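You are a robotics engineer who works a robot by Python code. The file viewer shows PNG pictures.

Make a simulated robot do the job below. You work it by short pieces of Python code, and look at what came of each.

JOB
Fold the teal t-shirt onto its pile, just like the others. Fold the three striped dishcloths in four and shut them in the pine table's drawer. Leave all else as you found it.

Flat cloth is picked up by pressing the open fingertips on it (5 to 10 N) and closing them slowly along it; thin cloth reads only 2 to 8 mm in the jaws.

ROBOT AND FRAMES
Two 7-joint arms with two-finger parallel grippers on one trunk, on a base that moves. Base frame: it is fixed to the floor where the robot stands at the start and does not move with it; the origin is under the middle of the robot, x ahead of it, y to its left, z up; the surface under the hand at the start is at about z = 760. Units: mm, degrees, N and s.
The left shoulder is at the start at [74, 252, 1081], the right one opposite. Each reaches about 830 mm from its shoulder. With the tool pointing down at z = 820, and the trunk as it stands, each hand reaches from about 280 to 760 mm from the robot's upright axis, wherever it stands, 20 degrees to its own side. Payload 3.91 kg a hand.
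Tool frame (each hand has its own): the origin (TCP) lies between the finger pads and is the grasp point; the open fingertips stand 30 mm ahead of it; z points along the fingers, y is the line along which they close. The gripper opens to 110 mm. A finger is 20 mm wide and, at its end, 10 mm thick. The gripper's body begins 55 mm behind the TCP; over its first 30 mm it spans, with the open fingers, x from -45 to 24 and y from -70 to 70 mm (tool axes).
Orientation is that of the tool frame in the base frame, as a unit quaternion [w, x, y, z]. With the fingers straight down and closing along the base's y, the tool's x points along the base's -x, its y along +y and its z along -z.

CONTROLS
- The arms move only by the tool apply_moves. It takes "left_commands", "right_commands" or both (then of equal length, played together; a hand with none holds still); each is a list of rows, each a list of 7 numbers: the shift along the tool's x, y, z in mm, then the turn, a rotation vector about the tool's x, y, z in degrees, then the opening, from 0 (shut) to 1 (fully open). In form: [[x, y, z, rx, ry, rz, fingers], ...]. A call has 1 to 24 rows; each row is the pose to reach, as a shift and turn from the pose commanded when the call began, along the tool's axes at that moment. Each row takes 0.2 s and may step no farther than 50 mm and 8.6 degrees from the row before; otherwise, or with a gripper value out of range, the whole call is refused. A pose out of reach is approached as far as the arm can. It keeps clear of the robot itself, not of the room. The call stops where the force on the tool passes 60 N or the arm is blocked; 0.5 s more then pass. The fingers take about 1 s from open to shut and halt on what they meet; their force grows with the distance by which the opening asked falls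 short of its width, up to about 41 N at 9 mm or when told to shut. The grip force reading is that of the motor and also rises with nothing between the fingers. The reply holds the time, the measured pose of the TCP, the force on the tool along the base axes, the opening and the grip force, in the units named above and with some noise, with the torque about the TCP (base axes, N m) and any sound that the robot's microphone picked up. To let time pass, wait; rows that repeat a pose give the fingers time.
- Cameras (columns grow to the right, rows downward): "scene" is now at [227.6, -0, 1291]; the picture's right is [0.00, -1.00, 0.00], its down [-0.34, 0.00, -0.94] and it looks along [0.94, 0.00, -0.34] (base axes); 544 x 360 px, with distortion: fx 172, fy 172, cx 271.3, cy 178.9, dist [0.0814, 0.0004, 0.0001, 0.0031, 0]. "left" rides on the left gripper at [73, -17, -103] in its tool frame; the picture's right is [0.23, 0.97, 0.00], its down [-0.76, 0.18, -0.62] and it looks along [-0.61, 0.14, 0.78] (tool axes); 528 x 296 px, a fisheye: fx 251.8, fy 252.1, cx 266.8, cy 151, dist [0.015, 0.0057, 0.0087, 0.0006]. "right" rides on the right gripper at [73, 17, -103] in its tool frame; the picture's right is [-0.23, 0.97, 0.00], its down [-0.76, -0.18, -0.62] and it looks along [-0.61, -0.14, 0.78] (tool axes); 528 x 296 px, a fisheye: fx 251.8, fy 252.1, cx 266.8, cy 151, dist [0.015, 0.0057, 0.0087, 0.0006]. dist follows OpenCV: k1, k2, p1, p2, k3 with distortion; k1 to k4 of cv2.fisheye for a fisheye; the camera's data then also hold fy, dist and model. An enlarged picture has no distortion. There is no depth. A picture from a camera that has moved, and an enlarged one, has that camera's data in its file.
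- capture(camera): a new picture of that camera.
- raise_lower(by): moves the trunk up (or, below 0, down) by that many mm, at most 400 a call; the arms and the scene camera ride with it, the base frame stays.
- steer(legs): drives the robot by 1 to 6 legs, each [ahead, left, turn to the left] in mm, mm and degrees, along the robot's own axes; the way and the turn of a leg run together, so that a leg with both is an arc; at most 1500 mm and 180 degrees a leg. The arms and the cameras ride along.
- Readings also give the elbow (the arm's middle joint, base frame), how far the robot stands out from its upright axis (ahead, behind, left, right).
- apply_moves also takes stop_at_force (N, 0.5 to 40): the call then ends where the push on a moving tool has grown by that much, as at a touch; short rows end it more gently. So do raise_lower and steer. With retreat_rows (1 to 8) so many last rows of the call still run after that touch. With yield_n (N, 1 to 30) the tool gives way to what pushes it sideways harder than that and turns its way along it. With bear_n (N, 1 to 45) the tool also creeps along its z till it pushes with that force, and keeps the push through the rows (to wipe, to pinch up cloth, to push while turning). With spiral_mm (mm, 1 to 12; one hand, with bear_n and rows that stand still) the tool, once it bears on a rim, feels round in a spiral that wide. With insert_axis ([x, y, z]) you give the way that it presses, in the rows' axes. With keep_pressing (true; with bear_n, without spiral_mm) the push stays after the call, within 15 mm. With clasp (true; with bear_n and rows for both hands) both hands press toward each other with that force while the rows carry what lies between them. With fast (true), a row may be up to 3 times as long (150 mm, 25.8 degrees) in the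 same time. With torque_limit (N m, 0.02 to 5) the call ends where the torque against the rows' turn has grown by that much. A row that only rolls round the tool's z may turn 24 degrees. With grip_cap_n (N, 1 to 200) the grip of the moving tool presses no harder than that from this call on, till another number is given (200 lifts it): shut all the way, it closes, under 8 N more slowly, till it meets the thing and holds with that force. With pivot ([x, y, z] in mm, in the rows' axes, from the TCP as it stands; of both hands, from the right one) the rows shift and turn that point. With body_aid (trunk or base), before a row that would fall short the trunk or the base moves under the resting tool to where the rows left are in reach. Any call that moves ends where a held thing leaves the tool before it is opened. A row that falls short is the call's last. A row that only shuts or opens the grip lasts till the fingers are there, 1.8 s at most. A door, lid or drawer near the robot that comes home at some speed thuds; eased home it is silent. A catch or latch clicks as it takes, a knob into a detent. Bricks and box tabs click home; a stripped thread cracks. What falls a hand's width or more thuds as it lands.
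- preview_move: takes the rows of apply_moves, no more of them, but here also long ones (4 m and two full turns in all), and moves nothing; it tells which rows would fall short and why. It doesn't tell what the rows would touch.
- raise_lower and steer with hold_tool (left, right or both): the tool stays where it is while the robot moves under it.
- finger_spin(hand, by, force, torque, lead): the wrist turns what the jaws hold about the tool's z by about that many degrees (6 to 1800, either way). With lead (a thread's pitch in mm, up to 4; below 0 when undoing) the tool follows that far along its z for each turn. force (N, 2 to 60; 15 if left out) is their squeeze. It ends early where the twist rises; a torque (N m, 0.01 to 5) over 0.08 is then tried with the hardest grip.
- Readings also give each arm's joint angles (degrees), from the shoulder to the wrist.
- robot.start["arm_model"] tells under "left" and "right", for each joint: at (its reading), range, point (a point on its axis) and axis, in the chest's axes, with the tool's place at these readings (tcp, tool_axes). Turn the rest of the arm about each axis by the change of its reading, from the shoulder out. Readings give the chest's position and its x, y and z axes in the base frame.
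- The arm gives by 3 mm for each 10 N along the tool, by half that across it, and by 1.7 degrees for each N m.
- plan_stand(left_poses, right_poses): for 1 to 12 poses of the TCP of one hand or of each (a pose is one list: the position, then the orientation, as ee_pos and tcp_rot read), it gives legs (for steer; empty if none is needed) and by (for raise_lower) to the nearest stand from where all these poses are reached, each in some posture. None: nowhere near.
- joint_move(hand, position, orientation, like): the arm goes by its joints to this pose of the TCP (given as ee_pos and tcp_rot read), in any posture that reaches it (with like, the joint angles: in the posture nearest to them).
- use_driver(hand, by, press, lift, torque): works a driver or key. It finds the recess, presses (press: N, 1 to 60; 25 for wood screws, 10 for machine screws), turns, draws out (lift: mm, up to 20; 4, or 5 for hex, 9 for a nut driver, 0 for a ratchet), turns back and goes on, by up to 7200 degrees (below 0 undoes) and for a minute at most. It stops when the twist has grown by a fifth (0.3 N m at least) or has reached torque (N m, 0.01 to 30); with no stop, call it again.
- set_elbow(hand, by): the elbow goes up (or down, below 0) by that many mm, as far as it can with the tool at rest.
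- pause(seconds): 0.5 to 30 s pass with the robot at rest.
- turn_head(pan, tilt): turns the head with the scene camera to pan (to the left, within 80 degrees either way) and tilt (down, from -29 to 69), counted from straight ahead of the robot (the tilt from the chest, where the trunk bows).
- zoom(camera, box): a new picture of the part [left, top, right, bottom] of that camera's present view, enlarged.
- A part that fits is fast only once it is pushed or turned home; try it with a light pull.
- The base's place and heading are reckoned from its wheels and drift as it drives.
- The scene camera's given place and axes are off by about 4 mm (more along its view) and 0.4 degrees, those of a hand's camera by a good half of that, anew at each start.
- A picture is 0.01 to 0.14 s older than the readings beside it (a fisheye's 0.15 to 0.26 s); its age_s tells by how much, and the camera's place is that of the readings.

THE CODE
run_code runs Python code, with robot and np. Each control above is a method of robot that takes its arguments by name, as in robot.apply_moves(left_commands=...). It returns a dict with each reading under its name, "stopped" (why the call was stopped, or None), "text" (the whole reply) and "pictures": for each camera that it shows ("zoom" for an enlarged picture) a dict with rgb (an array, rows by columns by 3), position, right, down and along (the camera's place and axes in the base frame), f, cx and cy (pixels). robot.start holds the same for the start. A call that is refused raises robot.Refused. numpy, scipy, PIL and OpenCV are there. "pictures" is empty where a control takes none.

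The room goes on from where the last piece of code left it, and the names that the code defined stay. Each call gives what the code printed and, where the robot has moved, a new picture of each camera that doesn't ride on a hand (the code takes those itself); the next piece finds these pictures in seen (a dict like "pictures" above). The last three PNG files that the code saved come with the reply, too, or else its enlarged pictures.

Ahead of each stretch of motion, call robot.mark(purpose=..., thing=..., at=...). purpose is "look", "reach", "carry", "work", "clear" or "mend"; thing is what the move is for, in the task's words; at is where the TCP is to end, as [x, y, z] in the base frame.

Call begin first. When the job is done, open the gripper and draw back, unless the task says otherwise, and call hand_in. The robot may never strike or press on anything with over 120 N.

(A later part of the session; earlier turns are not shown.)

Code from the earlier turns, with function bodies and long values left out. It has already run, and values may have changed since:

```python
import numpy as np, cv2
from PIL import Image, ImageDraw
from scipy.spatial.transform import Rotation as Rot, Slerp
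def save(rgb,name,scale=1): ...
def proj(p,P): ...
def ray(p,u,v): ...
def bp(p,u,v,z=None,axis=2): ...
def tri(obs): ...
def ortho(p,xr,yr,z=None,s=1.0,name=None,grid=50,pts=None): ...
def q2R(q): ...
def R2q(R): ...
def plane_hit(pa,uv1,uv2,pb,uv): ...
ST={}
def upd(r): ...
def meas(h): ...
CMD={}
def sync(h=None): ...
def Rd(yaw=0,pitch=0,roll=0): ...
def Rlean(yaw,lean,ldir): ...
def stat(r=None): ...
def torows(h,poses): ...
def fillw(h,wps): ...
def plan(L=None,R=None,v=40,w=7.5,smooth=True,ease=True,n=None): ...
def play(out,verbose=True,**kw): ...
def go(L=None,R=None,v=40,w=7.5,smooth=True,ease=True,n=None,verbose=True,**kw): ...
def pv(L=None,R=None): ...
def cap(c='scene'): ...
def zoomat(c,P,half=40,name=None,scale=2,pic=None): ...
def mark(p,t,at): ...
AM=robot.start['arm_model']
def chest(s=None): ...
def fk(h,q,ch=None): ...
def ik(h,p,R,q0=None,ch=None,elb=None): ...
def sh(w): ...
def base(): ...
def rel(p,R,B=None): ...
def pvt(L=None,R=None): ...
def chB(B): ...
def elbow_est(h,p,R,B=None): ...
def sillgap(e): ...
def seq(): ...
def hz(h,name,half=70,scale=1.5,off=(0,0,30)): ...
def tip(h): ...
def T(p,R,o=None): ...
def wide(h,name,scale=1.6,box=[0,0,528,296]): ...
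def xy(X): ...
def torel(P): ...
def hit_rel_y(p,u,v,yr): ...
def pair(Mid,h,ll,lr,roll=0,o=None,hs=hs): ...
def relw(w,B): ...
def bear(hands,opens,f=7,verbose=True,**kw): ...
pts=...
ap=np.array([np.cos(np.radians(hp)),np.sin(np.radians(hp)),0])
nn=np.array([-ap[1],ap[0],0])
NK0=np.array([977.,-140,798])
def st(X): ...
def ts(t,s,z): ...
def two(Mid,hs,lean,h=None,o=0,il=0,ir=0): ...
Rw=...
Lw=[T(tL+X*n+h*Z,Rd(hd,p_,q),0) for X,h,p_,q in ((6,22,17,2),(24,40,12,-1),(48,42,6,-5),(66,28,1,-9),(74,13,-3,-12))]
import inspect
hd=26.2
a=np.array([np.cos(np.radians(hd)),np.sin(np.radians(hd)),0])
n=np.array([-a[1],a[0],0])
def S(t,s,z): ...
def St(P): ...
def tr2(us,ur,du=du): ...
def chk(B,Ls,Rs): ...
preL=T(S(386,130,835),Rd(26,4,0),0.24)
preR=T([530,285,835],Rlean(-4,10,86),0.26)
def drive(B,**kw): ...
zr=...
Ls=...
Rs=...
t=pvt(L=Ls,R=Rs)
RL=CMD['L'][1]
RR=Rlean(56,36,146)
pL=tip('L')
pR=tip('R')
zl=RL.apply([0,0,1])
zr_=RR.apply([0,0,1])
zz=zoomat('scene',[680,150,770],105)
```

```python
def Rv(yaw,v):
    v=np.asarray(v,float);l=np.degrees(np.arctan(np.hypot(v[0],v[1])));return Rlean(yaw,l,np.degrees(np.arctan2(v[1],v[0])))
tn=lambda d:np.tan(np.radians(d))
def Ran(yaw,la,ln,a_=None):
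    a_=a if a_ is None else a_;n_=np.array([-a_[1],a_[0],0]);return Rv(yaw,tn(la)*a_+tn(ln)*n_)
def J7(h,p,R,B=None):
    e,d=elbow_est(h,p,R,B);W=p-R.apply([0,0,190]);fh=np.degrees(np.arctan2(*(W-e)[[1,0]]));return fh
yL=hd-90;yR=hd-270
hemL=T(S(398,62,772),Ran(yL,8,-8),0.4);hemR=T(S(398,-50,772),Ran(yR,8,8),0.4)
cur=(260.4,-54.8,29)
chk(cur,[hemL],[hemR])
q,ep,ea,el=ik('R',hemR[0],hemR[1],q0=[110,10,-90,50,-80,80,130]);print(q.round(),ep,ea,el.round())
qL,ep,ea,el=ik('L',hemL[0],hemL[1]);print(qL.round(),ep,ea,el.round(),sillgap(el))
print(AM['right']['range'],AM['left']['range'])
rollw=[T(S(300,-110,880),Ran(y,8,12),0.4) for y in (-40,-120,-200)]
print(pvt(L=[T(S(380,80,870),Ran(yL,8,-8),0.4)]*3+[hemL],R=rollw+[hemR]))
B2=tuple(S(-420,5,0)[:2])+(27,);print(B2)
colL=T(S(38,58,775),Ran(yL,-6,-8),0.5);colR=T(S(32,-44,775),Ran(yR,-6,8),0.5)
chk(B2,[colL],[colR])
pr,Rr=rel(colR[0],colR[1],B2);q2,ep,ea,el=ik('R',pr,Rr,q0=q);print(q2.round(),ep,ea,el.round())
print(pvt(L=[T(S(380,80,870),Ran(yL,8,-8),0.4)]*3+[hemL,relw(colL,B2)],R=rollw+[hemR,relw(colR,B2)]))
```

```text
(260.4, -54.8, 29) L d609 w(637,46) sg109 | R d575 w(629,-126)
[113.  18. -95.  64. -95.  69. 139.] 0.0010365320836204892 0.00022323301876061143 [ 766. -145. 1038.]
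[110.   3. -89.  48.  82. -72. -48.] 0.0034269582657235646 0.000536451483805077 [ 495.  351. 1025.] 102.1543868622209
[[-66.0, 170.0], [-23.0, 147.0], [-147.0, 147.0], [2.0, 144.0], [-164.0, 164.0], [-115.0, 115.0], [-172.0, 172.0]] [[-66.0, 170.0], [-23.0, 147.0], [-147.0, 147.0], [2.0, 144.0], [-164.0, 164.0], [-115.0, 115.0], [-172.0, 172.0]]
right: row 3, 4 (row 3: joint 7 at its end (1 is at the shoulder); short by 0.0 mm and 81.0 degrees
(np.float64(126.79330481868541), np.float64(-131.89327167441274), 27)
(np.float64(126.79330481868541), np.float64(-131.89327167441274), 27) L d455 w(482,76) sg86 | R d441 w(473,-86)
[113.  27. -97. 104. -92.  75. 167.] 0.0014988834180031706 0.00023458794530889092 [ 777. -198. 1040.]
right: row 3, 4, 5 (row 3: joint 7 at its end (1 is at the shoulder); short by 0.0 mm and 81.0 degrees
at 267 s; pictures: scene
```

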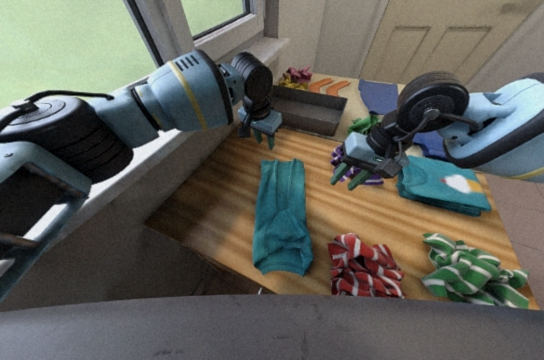

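```python
def torows(h,poses):
    p0,Rc=CMD[h];Ri=Rc.inv();out=[];prev=np.zeros(3)
    for p,R,o in poses:
        rv=np.degrees((Ri*R).as_rotvec());m=np.linalg.norm(rv)
        if m>20:
            alt=rv*(1-360/m)
            if np.linalg.norm(alt-prev)<np.linalg.norm(rv-prev): rv=alt
        prev=rv;out.append([*map(float,Ri.apply(np.asarray(p,float)-p0)),*map(float,rv),float(np.clip(o,0,1))])
    return out
preLs=[T(S(380,80,870),Ran(yL,8,-8),0.4)]*3
print(pvt(L=preLs+[hemL,relw(colL,B2)],R=rollw+[hemR,relw(colR,B2)]))
print(NK0,ap,nn)
def pileposes(t,z,lL,lR,sp,ya=0):
    # fingers lean along nn (forward) and sideways along ap
    RLp=Rv(9.5,tn(lL)*nn+tn(ya+sp)*ap);RRp=Rv(9.5-180,tn(lR)*nn+tn(ya-sp)*ap)
    return T(ts(t,-52,z),RLp,0),T(ts(t,52,z),RRp,0)
for B in [(360,-110,-15),(365,-100,-10),(375,-90,-15)]:
  for lL,lR,sp in [(36,26,10),(40,24,6),(34,28,16)]:
    s0=pileposes(190,965,lL,lR,sp,0);s1=pileposes(25,818,lL,lR,sp,20)
    chk(B,[s0[0],s1[0]],[s0[1],s1[1]])
    mid=T(S(300,-110,880),Ran(-200,8,12),0.4)
    print('    ',lL,lR,sp,pvt(L=preLs+[relw(s0[0],B),relw(s1[0],B)],R=rollw[:2]+[T(S(300,-110,880),Ran(-140,8,12),0.4),relw(s0[1],B),relw(s1[1],B)]))
```

```text
every row is in reach
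[ 977. -140.  798.] [ 0.16504761 -0.9862856   0.        ] [0.9862856  0.16504761 0.        ]
(360, -110, -15) L d554 w(508,-88) sg506 | L d389 w(424,122) sg269 | R d608 w(658,-90) | R d617 w(562,121)
     36 26 10 left: row 4 (row 4: the arm would meet the other arm; short by 4.0 mm and 3.0 degrees
(360, -110, -15) L d560 w(501,-106) sg518 | L d391 w(416,101) sg288 | R d613 w(659,-76) | R d627 w(563,138)
     40 24 6 left: row 4 (row 4: the arm would meet the other arm; short by 5.0 mm and 5.0 degrees | right: row 5 (row 5: the arm would meet the robot's body; short by 31.0 mm and 3.0 degrees
(360, -110, -15) L d541 w(507,-67) sg487 | L d385 w(426,145) sg246 | R d606 w(662,-110) | R d605 w(563,100)
     34 28 16 every row is in reach
(365, -100, -10) L d580 w(495,-143) sg507 | L d413 w(429,74) sg268 | R d580 w(645,-158) | R d587 w(567,61)
     36 26 10 left: row 4 (row 4: the arm would meet the robot's body; short by 3.0 mm and 2.0 degrees
(365, -100, -10) L d586 w(487,-160) sg519 | L d415 w(420,54) sg286 | R d585 w(646,-144) | R d598 w(570,77)
     40 24 6 left: row 4 (row 4: the arm would meet the robot's body; short by 9.0 mm and 5.0 degrees
(365, -100, -10) L d567 w(496,-122) sg488 | L d409 w(434,97) sg246 | R d579 w(647,-178) | R d575 w(567,39)
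     34 28 16 every row is in reach
(375, -90, -15) L d562 w(498,-111) sg506 | L d389 w(414,99) sg272 | R d593 w(649,-114) | R d595 w(553,98)
     36 26 10 left: row 4 (row 4: the arm would meet the other arm; short by 5.0 mm and 3.0 degrees
(375, -90, -15) L d568 w(492,-129) sg518 | L d393 w(407,78) sg292 | R d597 w(649,-99) | R d606 w(554,114)
     40 24 6 left: row 4 (row 4: the arm would meet the other arm; short by 11.0 mm and 8.0 degrees
(375, -90, -15) L d548 w(498,-90) sg487 | L d384 w(416,122) sg249 | R d592 w(653,-133) | R d584 w(554,76)
     34 28 16 every row is in reach
at 267 s; pictures: scene
```

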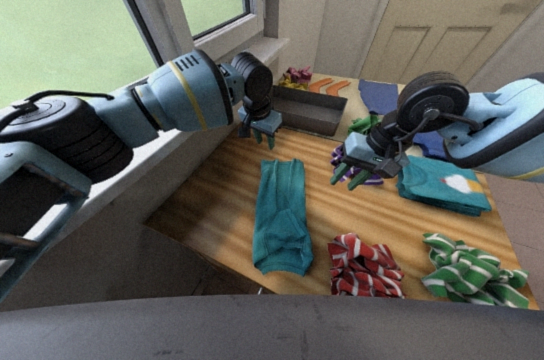

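```python
_src=inspect.getsource(plan).replace("n=None):","n=None,lim=(48.5,8.3)):").replace(">48.5",">lim[0]").replace(">8.3:",">lim[1]:")
exec(_src)
def gof(L=None,R=None,v=60,w=20,verbose=True,**kw):
    return play(plan(L,R,v,w,lim=(100,24)),verbose,fast=True,**kw)
preL=T(S(398,66,835),Ran(yL,8,-8),0.4);preR=T(S(398,-54,835),Ran(yR,8,8),0.4)
Lw=[T(S(380,80,880),Ran(-25,11,-3),0.36),T(S(388,78,872),Ran(-45,10,-6),0.38),preL]
Rw=[T(S(250,-140,892),Ran(-65,4,14),0.36),T(S(330,-120,885),Ran(-155,6,11),0.38),preR]
print(pvt(L=Lw,R=Rw))
mark('reach','t-shirt hem corners',hemR[0])
gof(L=Lw,R=Rw,v=45,w=20)
zl=hz('L','a.png',110,1.7,off=(-10,0,70));zr=hz('R','b.png',110,1.7,off=(-10,0,70))
def side(names,out):
    I=[Image.open(x) for x in names];C=Image.new('RGB',(sum(i.width+6 for i in I),max(i.height for i in I)));x=0
    for i in I: C.paste(i,(x,0));x+=i.width+6
    C.save(out)
pts=[S(t,s,768) for t in (350,400) for s in (-80,-50,0,60,80)]
ortho(zl,(760,930),(140,330),768,3,'o2.png',grid=20,pts=pts);ortho(zr,(760,930),(130,320),768,3,'o.png',grid=20,pts=pts);side(['o2.png','o.png'],'c.png')
hz('L','a.png',110,1.5,off=(-10,0,70));hz('R','b.png',110,1.5,off=(-10,0,70));side(['a.png','b.png'],'d.png');Image.open('c.png').save('e.png')
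```

```text
Traceback (most recent call last):
  File "code114", line 1, in <module>
    _src=inspect.getsource(plan).replace("n=None):","n=None,lim=(48.5,8.3)):").replace(">48.5",">lim[0]").replace(">8.3:",">lim[1]:")
         ~~~~~~~~~~~~~~~~~^^^^^^
OSError: could not get source code
at 267 s; pictures: none, as the robot has not moved
```

```python
_t=open('h2.py').read();_s=_t[_t.index('def plan('):_t.index('def play(')]
_s=_s.replace("n=None):","n=None,lim=(48.5,8.3)):").replace(">48.5",">lim[0]").replace(">8.3:",">lim[1]:")
from scipy.spatial.transform import Slerp
exec(_s)
def gof(L=None,R=None,v=60,w=20,verbose=True,**kw):
    return play(plan(L,R,v,w,lim=(100,24)),verbose,fast=True,**kw)
def side(names,out):
    I=[Image.open(x) for x in names];C=Image.new('RGB',(sum(i.width+6 for i in I),max(i.height for i in I)));x=0
    for i in I: C.paste(i,(x,0));x+=i.width+6
    C.save(out)
preL=T(S(398,66,835),Ran(yL,8,-8),0.4);preR=T(S(398,-54,835),Ran(yR,8,8),0.4)
Lw=[T(S(380,80,880),Ran(-25,11,-3),0.36),T(S(388,78,872),Ran(-45,10,-6),0.38),preL]
Rw=[T(S(250,-140,892),Ran(-65,4,14),0.36),T(S(330,-120,885),Ran(-155,6,11),0.38),preR]
t=pvt(L=Lw,R=Rw);print(t)
pl=plan(Lw,Rw,45,20,lim=(100,24));print(len(pl['R']),np.round(torows('R',pl['R']))[:,3:6].tolist())
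```

```text
every row is in reach
15 [[-0.0, -1.0, 9.0], [-1.0, -2.0, 25.0], [-1.0, -3.0, 44.0], [-2.0, -4.0, 64.0], [-3.0, -5.0, 83.0], [-4.0, -6.0, 102.0], [-6.0, -6.0, 121.0], [-8.0, -6.0, 141.0], [-10.0, -7.0, 160.0], [-12.0, -7.0, 179.0], [-16.0, -5.0, 198.0], [-21.0, -4.0, 217.0], [-26.0, -1.0, 236.0], [-32.0, 2.0, 251.0], [-36.0, 4.0, 260.0]]
at 267 s; pictures: scene
```

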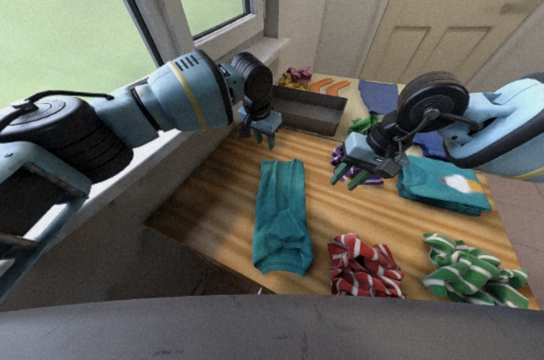

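```python
mark('reach','t-shirt hem corners',hemR[0])
play(pl,fast=True)
zl=hz('L','a.png',110,1.1,off=(-10,0,70));zr=hz('R','b.png',110,1.1,off=(-10,0,70));side(['a.png','b.png'],'d.png')
pts=[S(t,s,768) for t in (350,400) for s in (-80,-50,0,60,80)]
ortho(zl,(760,930),(140,330),768,3,'o2.png',grid=20,pts=pts);ortho(zr,(760,930),(130,320),768,3,'o.png',grid=20,pts=pts);side(['o2.png','o.png'],'c.png');Image.open('d.png').save('e.png')
```

```text
L [828.8 286.2 858.8] z [ 0.18 -0.06 -0.98] y [0.89 0.44 0.14] F [-0.2, 0.1, -0.1] gap 42.9 0.1 elb [492.9, 364.0, 1053.9] J [114, 4, -85, 52, 83, -78, -46]
R [884.8 171.1 858.7] z [ 0.06  0.19 -0.98] y [-0.89 -0.42 -0.14] F [-0.1, -0.8, -0.2] gap 42.6 0.1 elb [765.0, -153.1, 1020.1] J [107, 18, -73, 67, -107, 84, 138]
t 270.6 base [260.3, -54.8, 29.0] out [710.0, 310.0, 320.0, 410.0] trunk [-350.0, 164.0] chest [310.5, -25.8, 1096.6] head [0.0, 51.9]
at 271 s; pictures: scene, o.png, c.png, e.png
```

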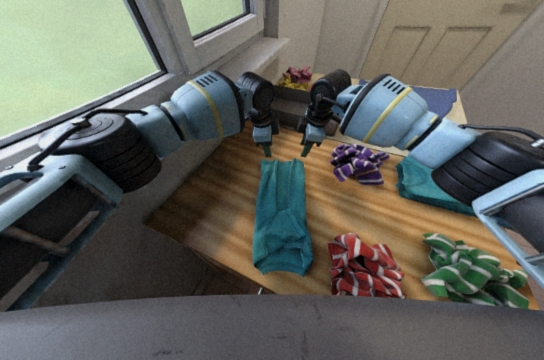

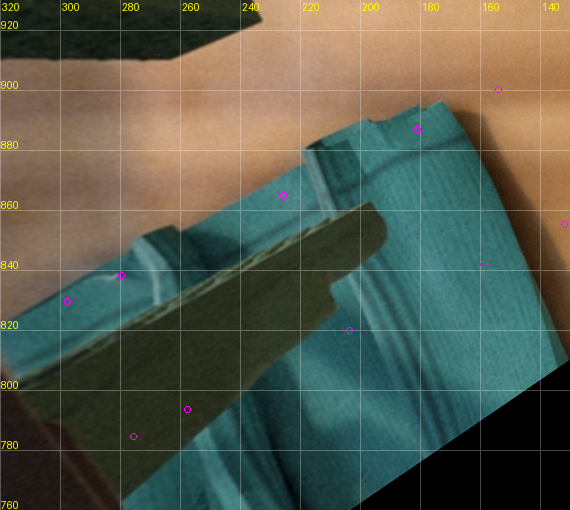

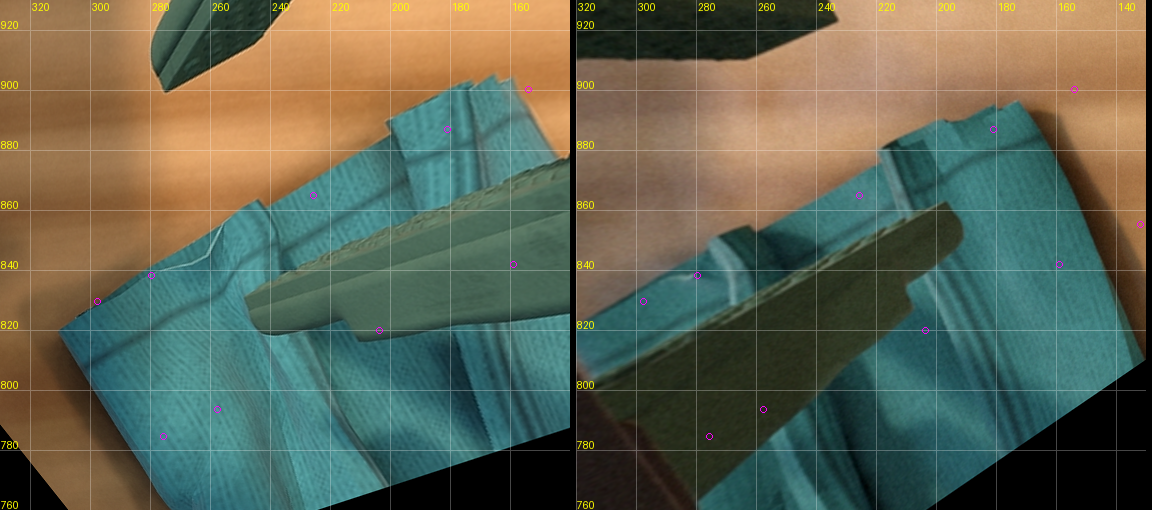

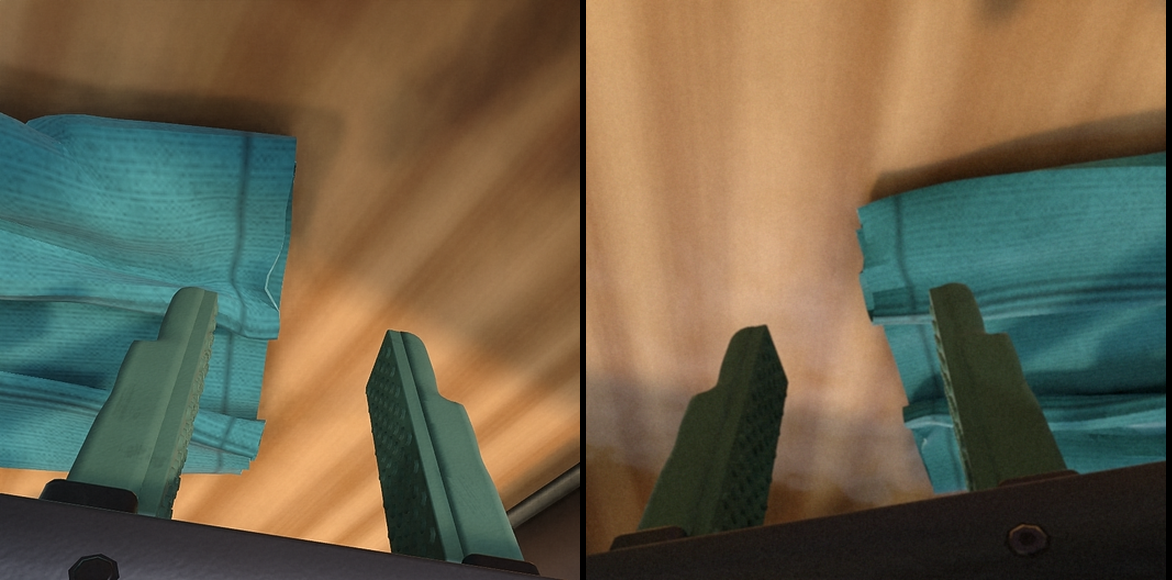

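```python
B=(260.3+52*np.cos(np.radians(27)),-54.8+52*np.sin(np.radians(27))-4,28)
gL=T(S(399,66,783),Ran(yL,-3,-10),0.36);gR=T(S(399,-47,779),Ran(yR,-3,5),0.36)
chk(B,[gL],[gR]);print(pvt(L=[relw(gL,B)],R=[relw(gR,B)]))
e,d=elbow_est('L',*meas('L'),B);print(sillgap(e),d)
```

```text
(np.float64(306.63233925779514), np.float64(-35.192494013543566), 28) L d591 w(629,72) sg86 | R d575 w(623,-98)
every row is in reach
102.89324685240337 547.6097121349682
at 271 s; pictures: scene
```

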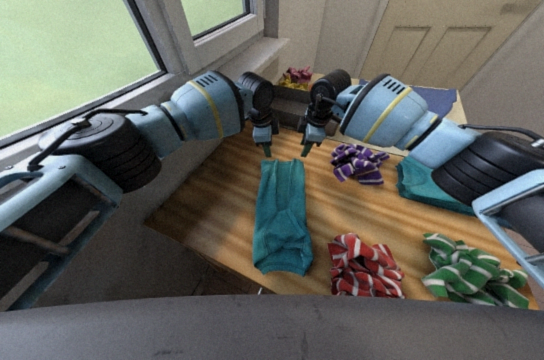

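```python
B=(260.3+34*np.cos(np.radians(27)),-54.8+34*np.sin(np.radians(27))-3,28)
chk(B,[gL],[gR]);t=pvt(L=[relw(gL,B)],R=[relw(gR,B)]);print(t)
if 'every' in t:
    drive(B,hold_tool='both')
    r=go(L=[gL],R=[gR],v=22,verbose=False)
    print(sillgap(np.array(ST['left_elbow'])))
    if not r['bad']:
        mark('work','pinch the t-shirt hem corners',gR[0])
        bear('LR',[.36]*5+[.3,.24,.18,.12,.06,0,0],8)
        print(St(tip('L')),St(tip('R')))
        hz('L','a.png',55,1.1);hz('R','b.png',55,1.1);side(['a.png','b.png'],'d.png')
        zoomat('scene',S(390,8,775),40,'c.png',2)
```

```text
(np.float64(290.5942218224045), np.float64(-42.36432300885541), 28) L d607 w(646,70) sg99 | R d592 w(641,-99)
every row is in reach
L [829.  285.6 858.6] z [ 0.18 -0.06 -0.98] y [0.89 0.44 0.14] F [-0.3, -0.1, 0.1] gap 42.9 0.0 elb [507.0, 409.9, 1055.0] J [115, 12, -87, 68, 82, -77, -36]
R [885.8 170.6 859.5] z [ 0.07  0.19 -0.98] y [-0.89 -0.43 -0.14] F [-0.2, -0.3, 0.1] gap 42.6 0.1 elb [795.1, -162.8, 1014.1] J [106, 21, -73, 76, -107, 85, 144]
t 272.2 base [294.6, -40.4, 28.0] out [680.0, 310.0, 360.0, 420.0] trunk [-351.0, 164.0] chest [341.6, -14.0, 1096.9] head [0.0, 51.9]
88.42488292895834
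L [834.  285.5 798.9] z [ 0.03 -0.18 -0.98] y [ 0.9   0.43 -0.06] F [-1.8, -0.4, 8.1] gap 3.9 14.8 elb [526.8, 369.1, 1018.9] J [108, 4, -85, 47, 88, -80, -50]
R [884.2 182.4 793.8] z [-0.08  0.06 -0.99] y [-0.89 -0.45  0.05] F [-1.7, -1.1, 8.2] gap 3.3 34.9 elb [775.1, -108.9, 995.8] J [103, 11, -75, 56, -104, 87, 134]
t 282.0 base [294.7, -40.4, 28.0] out [700.0, 310.0, 320.0, 370.0] trunk [-351.0, 164.0] chest [340.1, -14.7, 1097.0] head [0.0, 51.9]
[397.3  62.5 772.4] [397.  -45.  766.9]
at 282 s; pictures: scene, b.png, d.png, c.png
```

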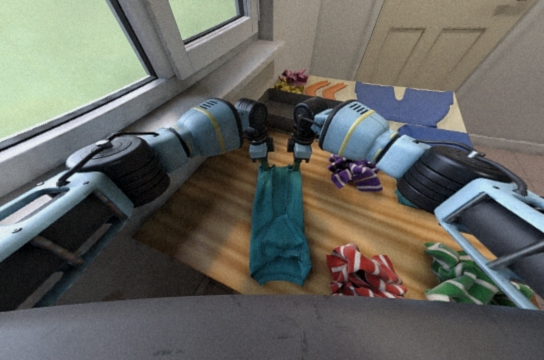

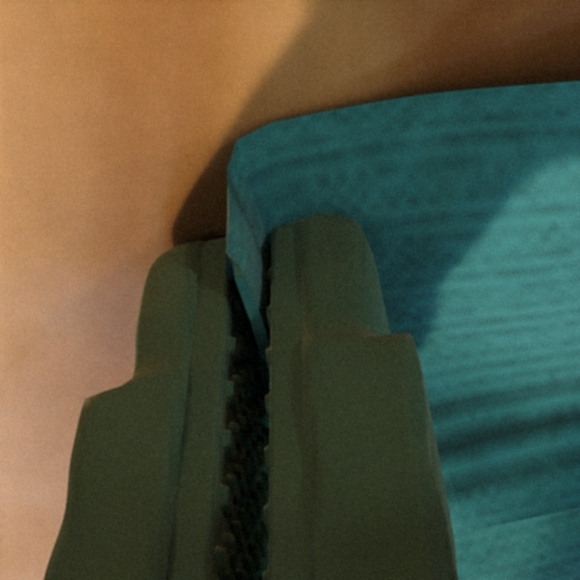

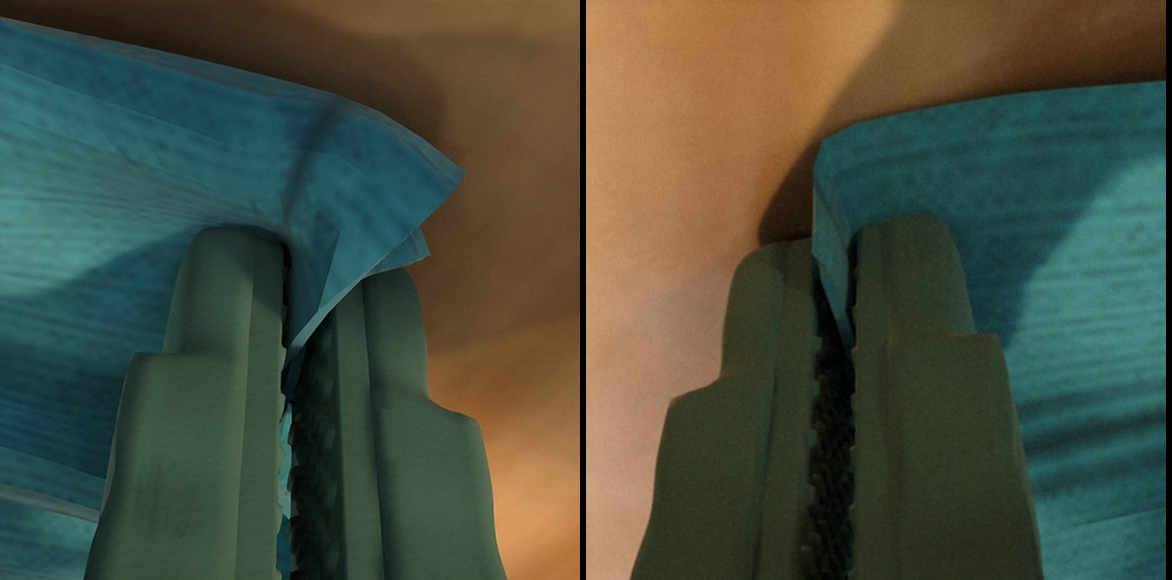

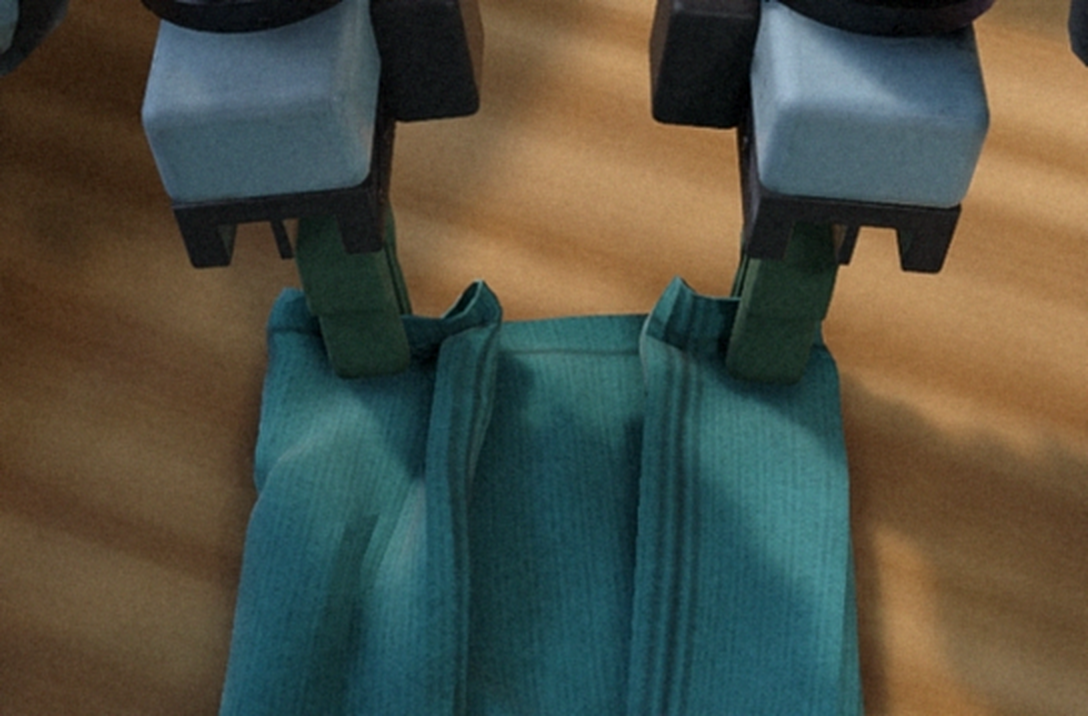

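```python
def hp(t,z,la,sL=63,sR=-46,o=0): return T(S(t,sL,z),Ran(yL,la,-9),o),T(S(t,sR,z),Ran(yR,la,6),o)
W=[hp(390,805,-3),hp(358,848,0),hp(312,885,6)]
print(pvt(L=[w[0] for w in W],R=[w[1] for w in W]));chk((294.7,-40.4,28),[W[-1][0]],[W[-1][1]])
mark('work','fold the t-shirt hem over to the collar',T(S(45,-46,800),Ran(yR,25,6))[0])
go(L=[w[0] for w in W],R=[w[1] for w in W],v=26)
print(sillgap(np.array(ST['left_elbow'])))
wide('L','a.png',1.1);wide('R','b.png',1.1);side(['a.png','b.png'],'d.png')
zoomat('scene',S(250,8,810),80,'c.png',2)
```

```text
every row is in reach
(294.7, -40.4, 28) L d489 w(521,67) sg131 | R d471 w(516,-98)
off L 5.2 0.4
L [753.1 245.7 906.4] z [ 0.16 -0.09 -0.98] y [0.89 0.45 0.11] F [-0.4, 0.1, 0.1] gap 3.6 14.1 elb [476.8, 448.0, 1069.1] J [117, 20, -83, 92, 84, -84, -21]
R [805.1 141.9 908. ] z [ 0.05  0.14 -0.99] y [-0.9  -0.43 -0.1 ] F [-0.1, -0.1, -0.1] gap 3.3 34.9 elb [801.9, -184.9, 1026.9] J [108, 25, -71, 96, -103, 96, 160]
t 284.1 base [294.7, -40.4, 28.0] out [590.0, 310.0, 400.0, 440.0] trunk [-351.0, 164.0] chest [341.5, -14.2, 1096.7] head [0.0, 51.9]
107.09999999999991
at 284 s; pictures: scene, b.png, d.png, c.png
```

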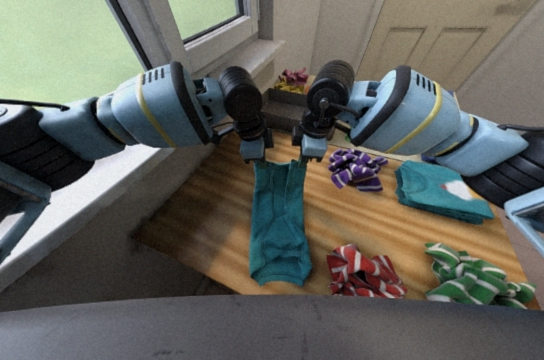

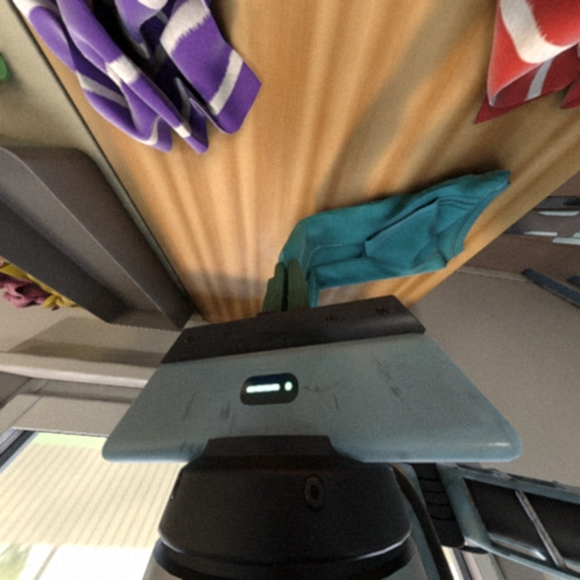

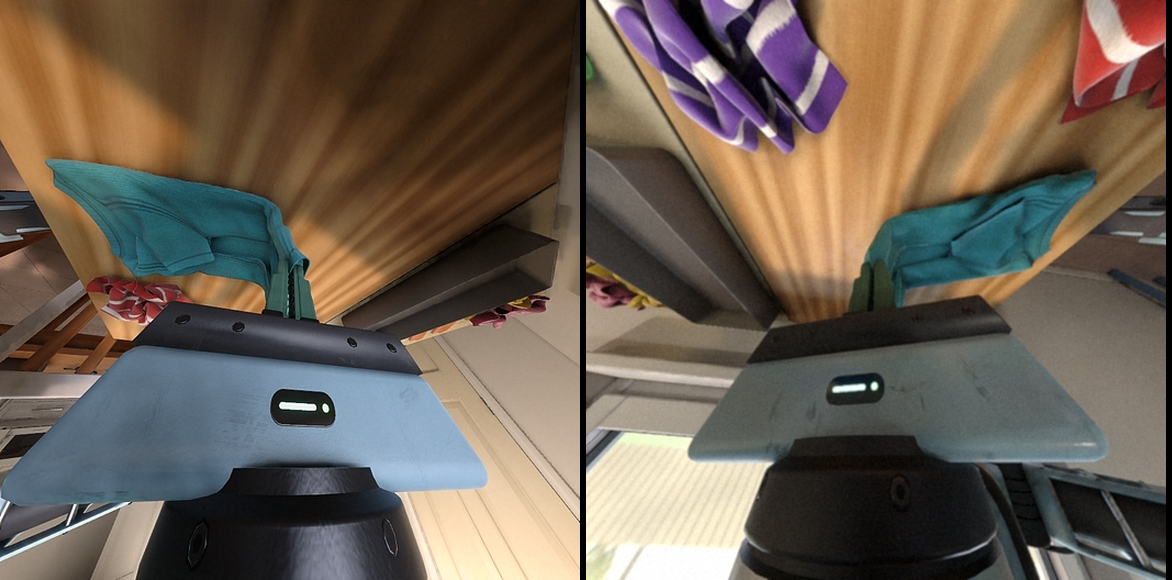

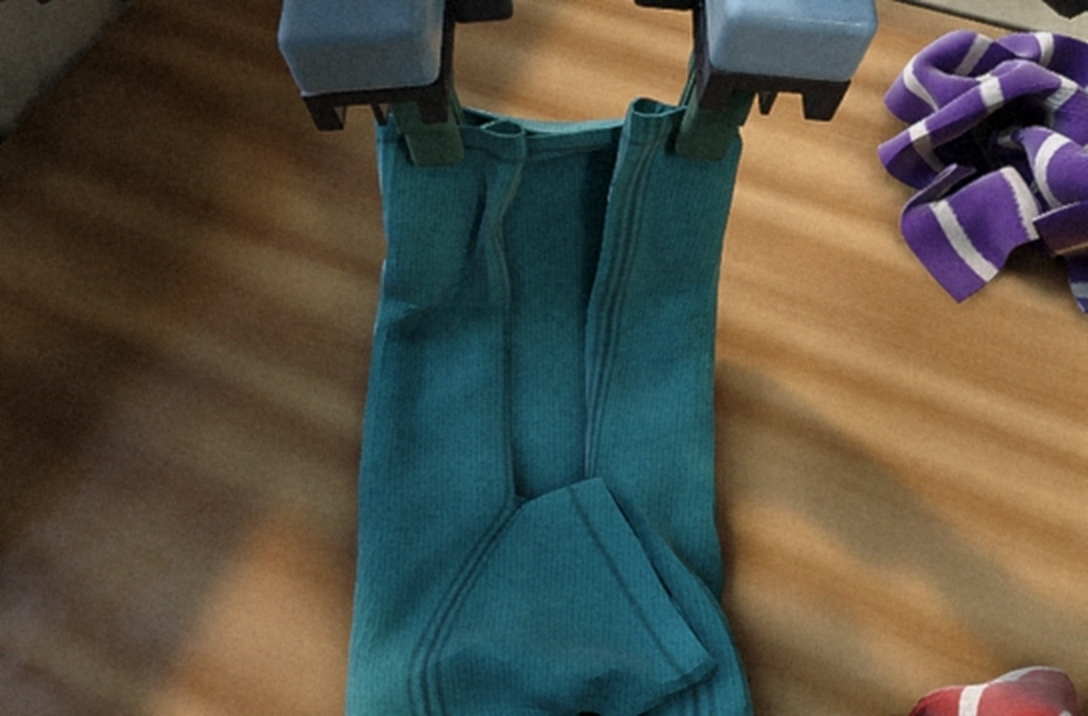

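```python
def slide(d,**kw):
    b,hb=base();v=Rot.from_euler('z',-hb,degrees=True).apply(d)
    r=upd(robot.steer(legs=[[float(v[0]),float(v[1]),0.]],**kw));sync();stat(r);return r
r=slide(-75*a,hold_tool='both')
if not r.get('stopped'):
    r=slide(-180*a)
print(St(tip('L')),St(tip('R')))
zz=zoomat('scene',S(130,8,810),60,'c.png',2)
wide('L','a.png',1.1);wide('R','b.png',1.1);side(['a.png','b.png'],'d.png')
```

```text
L [753.5 245.9 906.6] z [ 0.17 -0.09 -0.98] y [0.89 0.45 0.11] F [-0.4, -0.4, 0.0] gap 3.6 13.9 elb [438.0, 382.0, 1069.0] J [117, 13, -82, 70, 84, -84, -35]
R [806.  142.9 907.9] z [ 0.05  0.13 -0.99] y [-0.9  -0.43 -0.1 ] F [-0.3, 0.0, -0.1] gap 3.3 34.7 elb [730.1, -178.0, 1040.0] J [110, 18, -71, 75, -104, 94, 146]
t 286.8 base [226.2, -73.9, 28.7] out [670.0, 310.0, 370.0, 410.0] trunk [-350.0, 164.0] chest [274.9, -47.7, 1096.6] head [0.0, 51.9]
L [590.3 167.4 906.9] z [ 0.17 -0.09 -0.98] y [0.89 0.45 0.11] F [-0.5, 0.0, -0.4] gap 3.6 14.3 elb [275.0, 302.9, 1069.1] J [117, 13, -82, 70, 84, -84, -35]
R [642.7  64.2 908.3] z [ 0.05  0.13 -0.99] y [-0.9  -0.43 -0.1 ] F [-0.4, -0.4, -0.3] gap 3.3 34.2 elb [567.2, -256.0, 1040.0] J [110, 18, -71, 75, -104, 94, 146]
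t 288.8 base [58.7, -156.0, 28.5] out [670.0, 310.0, 370.0, 410.0] trunk [-351.0, 164.0] chest [111.5, -126.4, 1096.7] head [0.0, 51.9]
[131.   64.8 880.4] [132.2 -44.2 881.6]
at 289 s; pictures: scene, a.png, b.png, d.png
```

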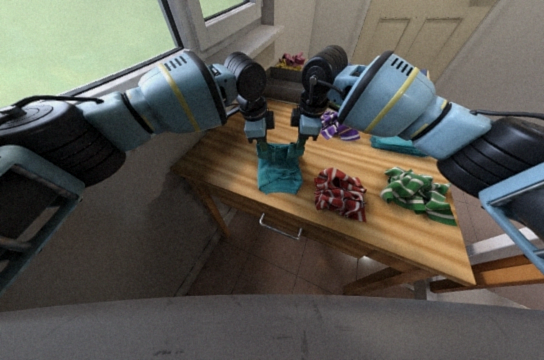

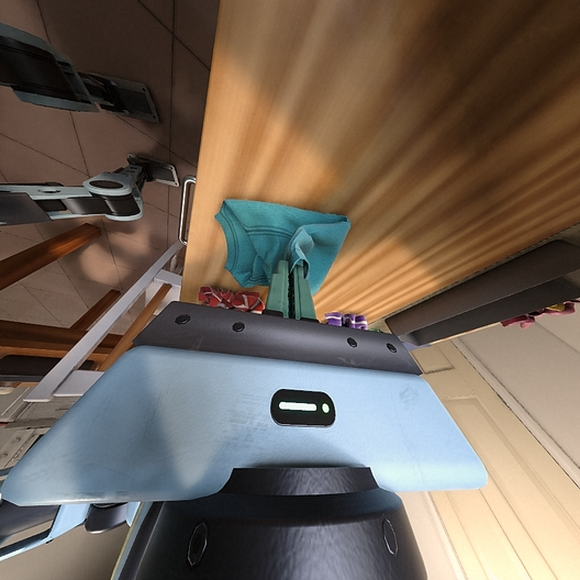

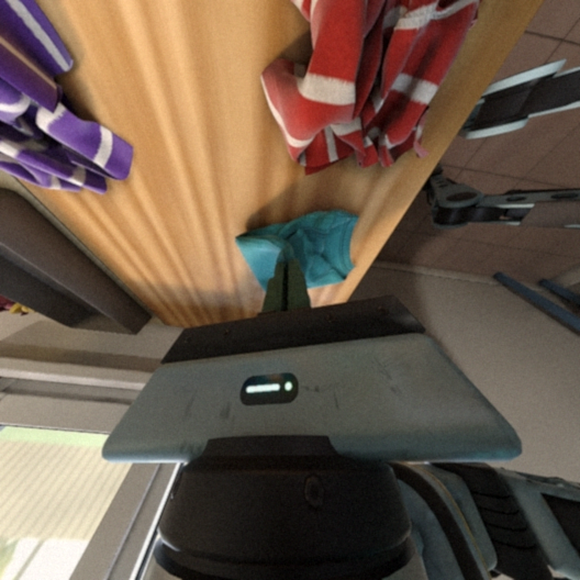

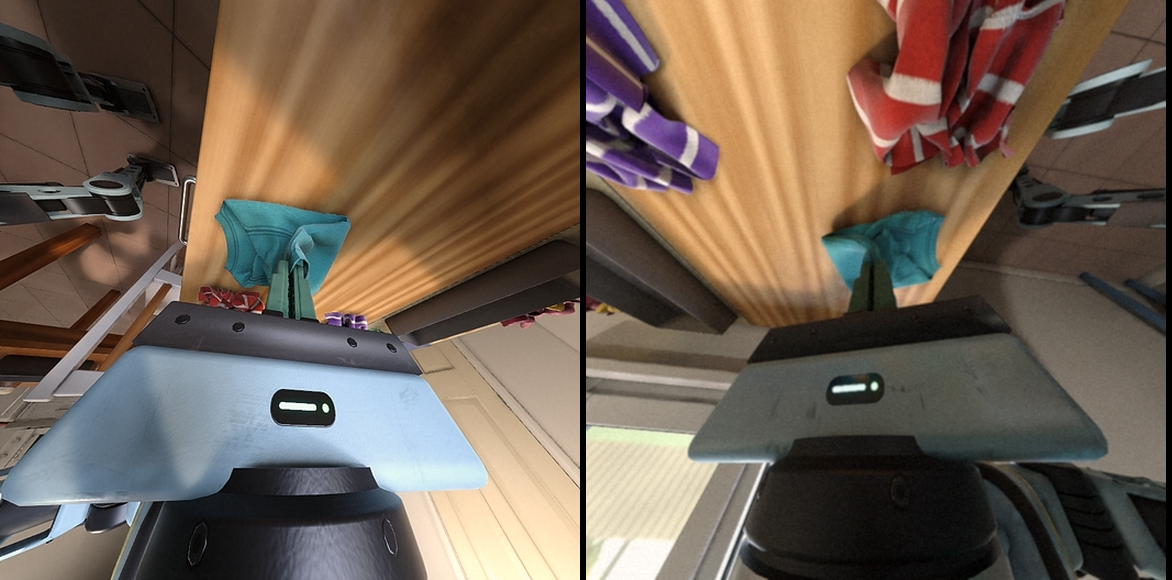

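```python
zs=zoomat('scene',S(80,8,770),34,'a.png',2)
zl=zoomat('left',S(100,30,770),80);zr=zoomat('right',S(100,-20,770),80)
pts=[S(t,s,768) for t in (0,50,100,200) for s in (-80,-50,0,50,80)]
ortho(zs,(460,760),(-40,260),766,2,'o.png',grid=20,pts=pts);ortho(zl,(460,760),(-40,260),768,2,'o2.png',grid=20,pts=pts);ortho(zr,(460,760),(-40,260),764,2,'o3.png',grid=20,pts=pts)
side(['o2.png','o3.png'],'c.png');Image.open('o.png').save('d.png');Image.open('a.png').save('e.png')
```

```text
at 289 s; pictures: c.png, d.png, e.png
```

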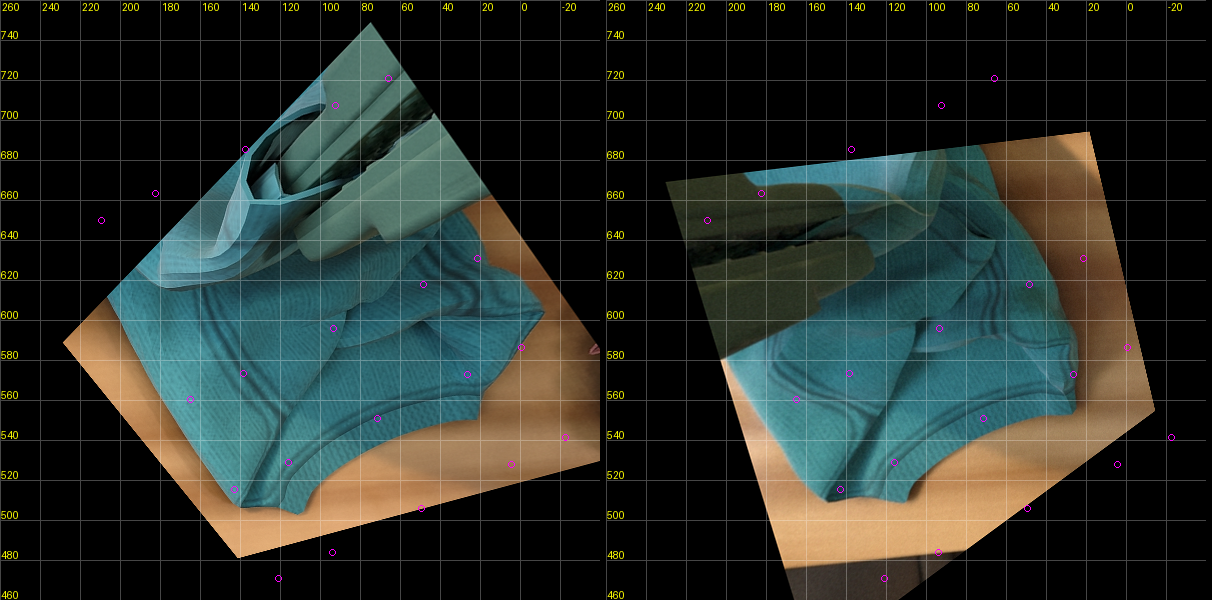

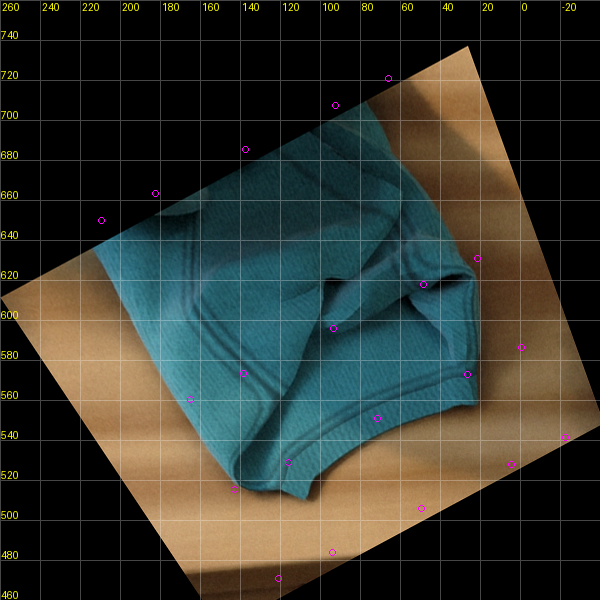

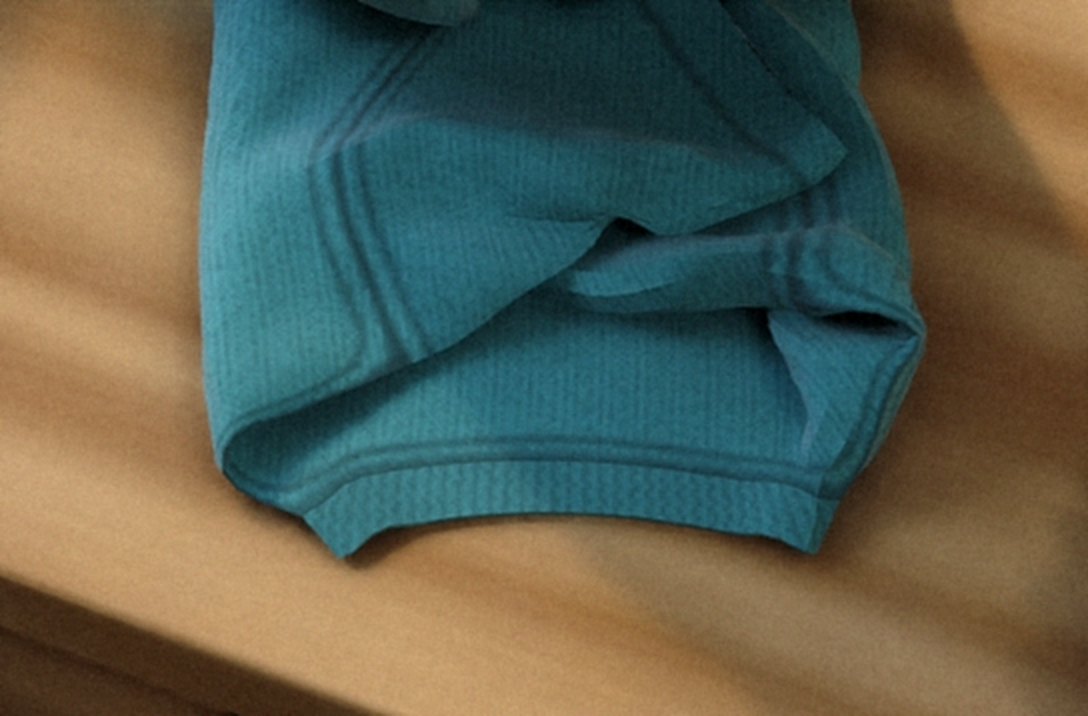

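```python
def hp(t,z,la,sL=63,sR=-46,o=0,dy=0,lnL=-9,lnR=6): return T(S(t,sL,z),Ran(yL,la,lnL),o),T(S(t,sR,z),Ran(yR+dy,la,lnR),o)
W=[hp(88,846,12,dy=3),hp(52,800,16,dy=7)]
t=pvt(L=[w[0] for w in W],R=[w[1] for w in W]);print(t)
if 'every' in t:
    go(L=[w[0] for w in W],R=[w[1] for w in W],v=22)
    zs=zoomat('scene',S(110,8,780),40,'e.png',2)
    zl=zoomat('left',S(130,30,785),120,'a.png',1.1);zr=zoomat('right',S(130,-20,785),120,'b.png',1.1);side(['a.png','b.png'],'d.png')
    pts=[S(t,s,768) for t in (0,50,100,200) for s in (-80,-50,0,50,80)]
    ortho(zl,(460,780),(-40,280),782,1.8,'o2.png',grid=20,pts=pts);ortho(zr,(460,780),(-40,280),780,1.8,'o3.png',grid=20,pts=pts)
    side(['o2.png','o3.png'],'c.png');Image.open('d.png').save('f.png');Image.open('e.png').save('g.png')
```

```text
every row is in reach
L [516.2 129.  825.7] z [ 0.31 -0.02 -0.95] y [0.85 0.44 0.27] F [0.3, 0.1, 0.3] gap 3.6 14.7 elb [232.1, 343.0, 1024.0] J [109, 23, -89, 100, 65, -75, -13]
R [567.4  24.7 825.2] z [ 0.2   0.21 -0.96] y [-0.81 -0.52 -0.28] F [-0.1, 0.0, 0.1] gap 3.3 34.7 elb [563.9, -320.1, 984.9] J [100, 28, -78, 104, -120, 86, 158]
t 290.8 base [58.4, -156.2, 28.5] out [570.0, 310.0, 410.0, 450.0] trunk [-351.0, 164.0] chest [111.6, -126.2, 1097.0] head [0.0, 51.9]
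at 293 s; pictures: scene, c.png, f.png, g.png
```

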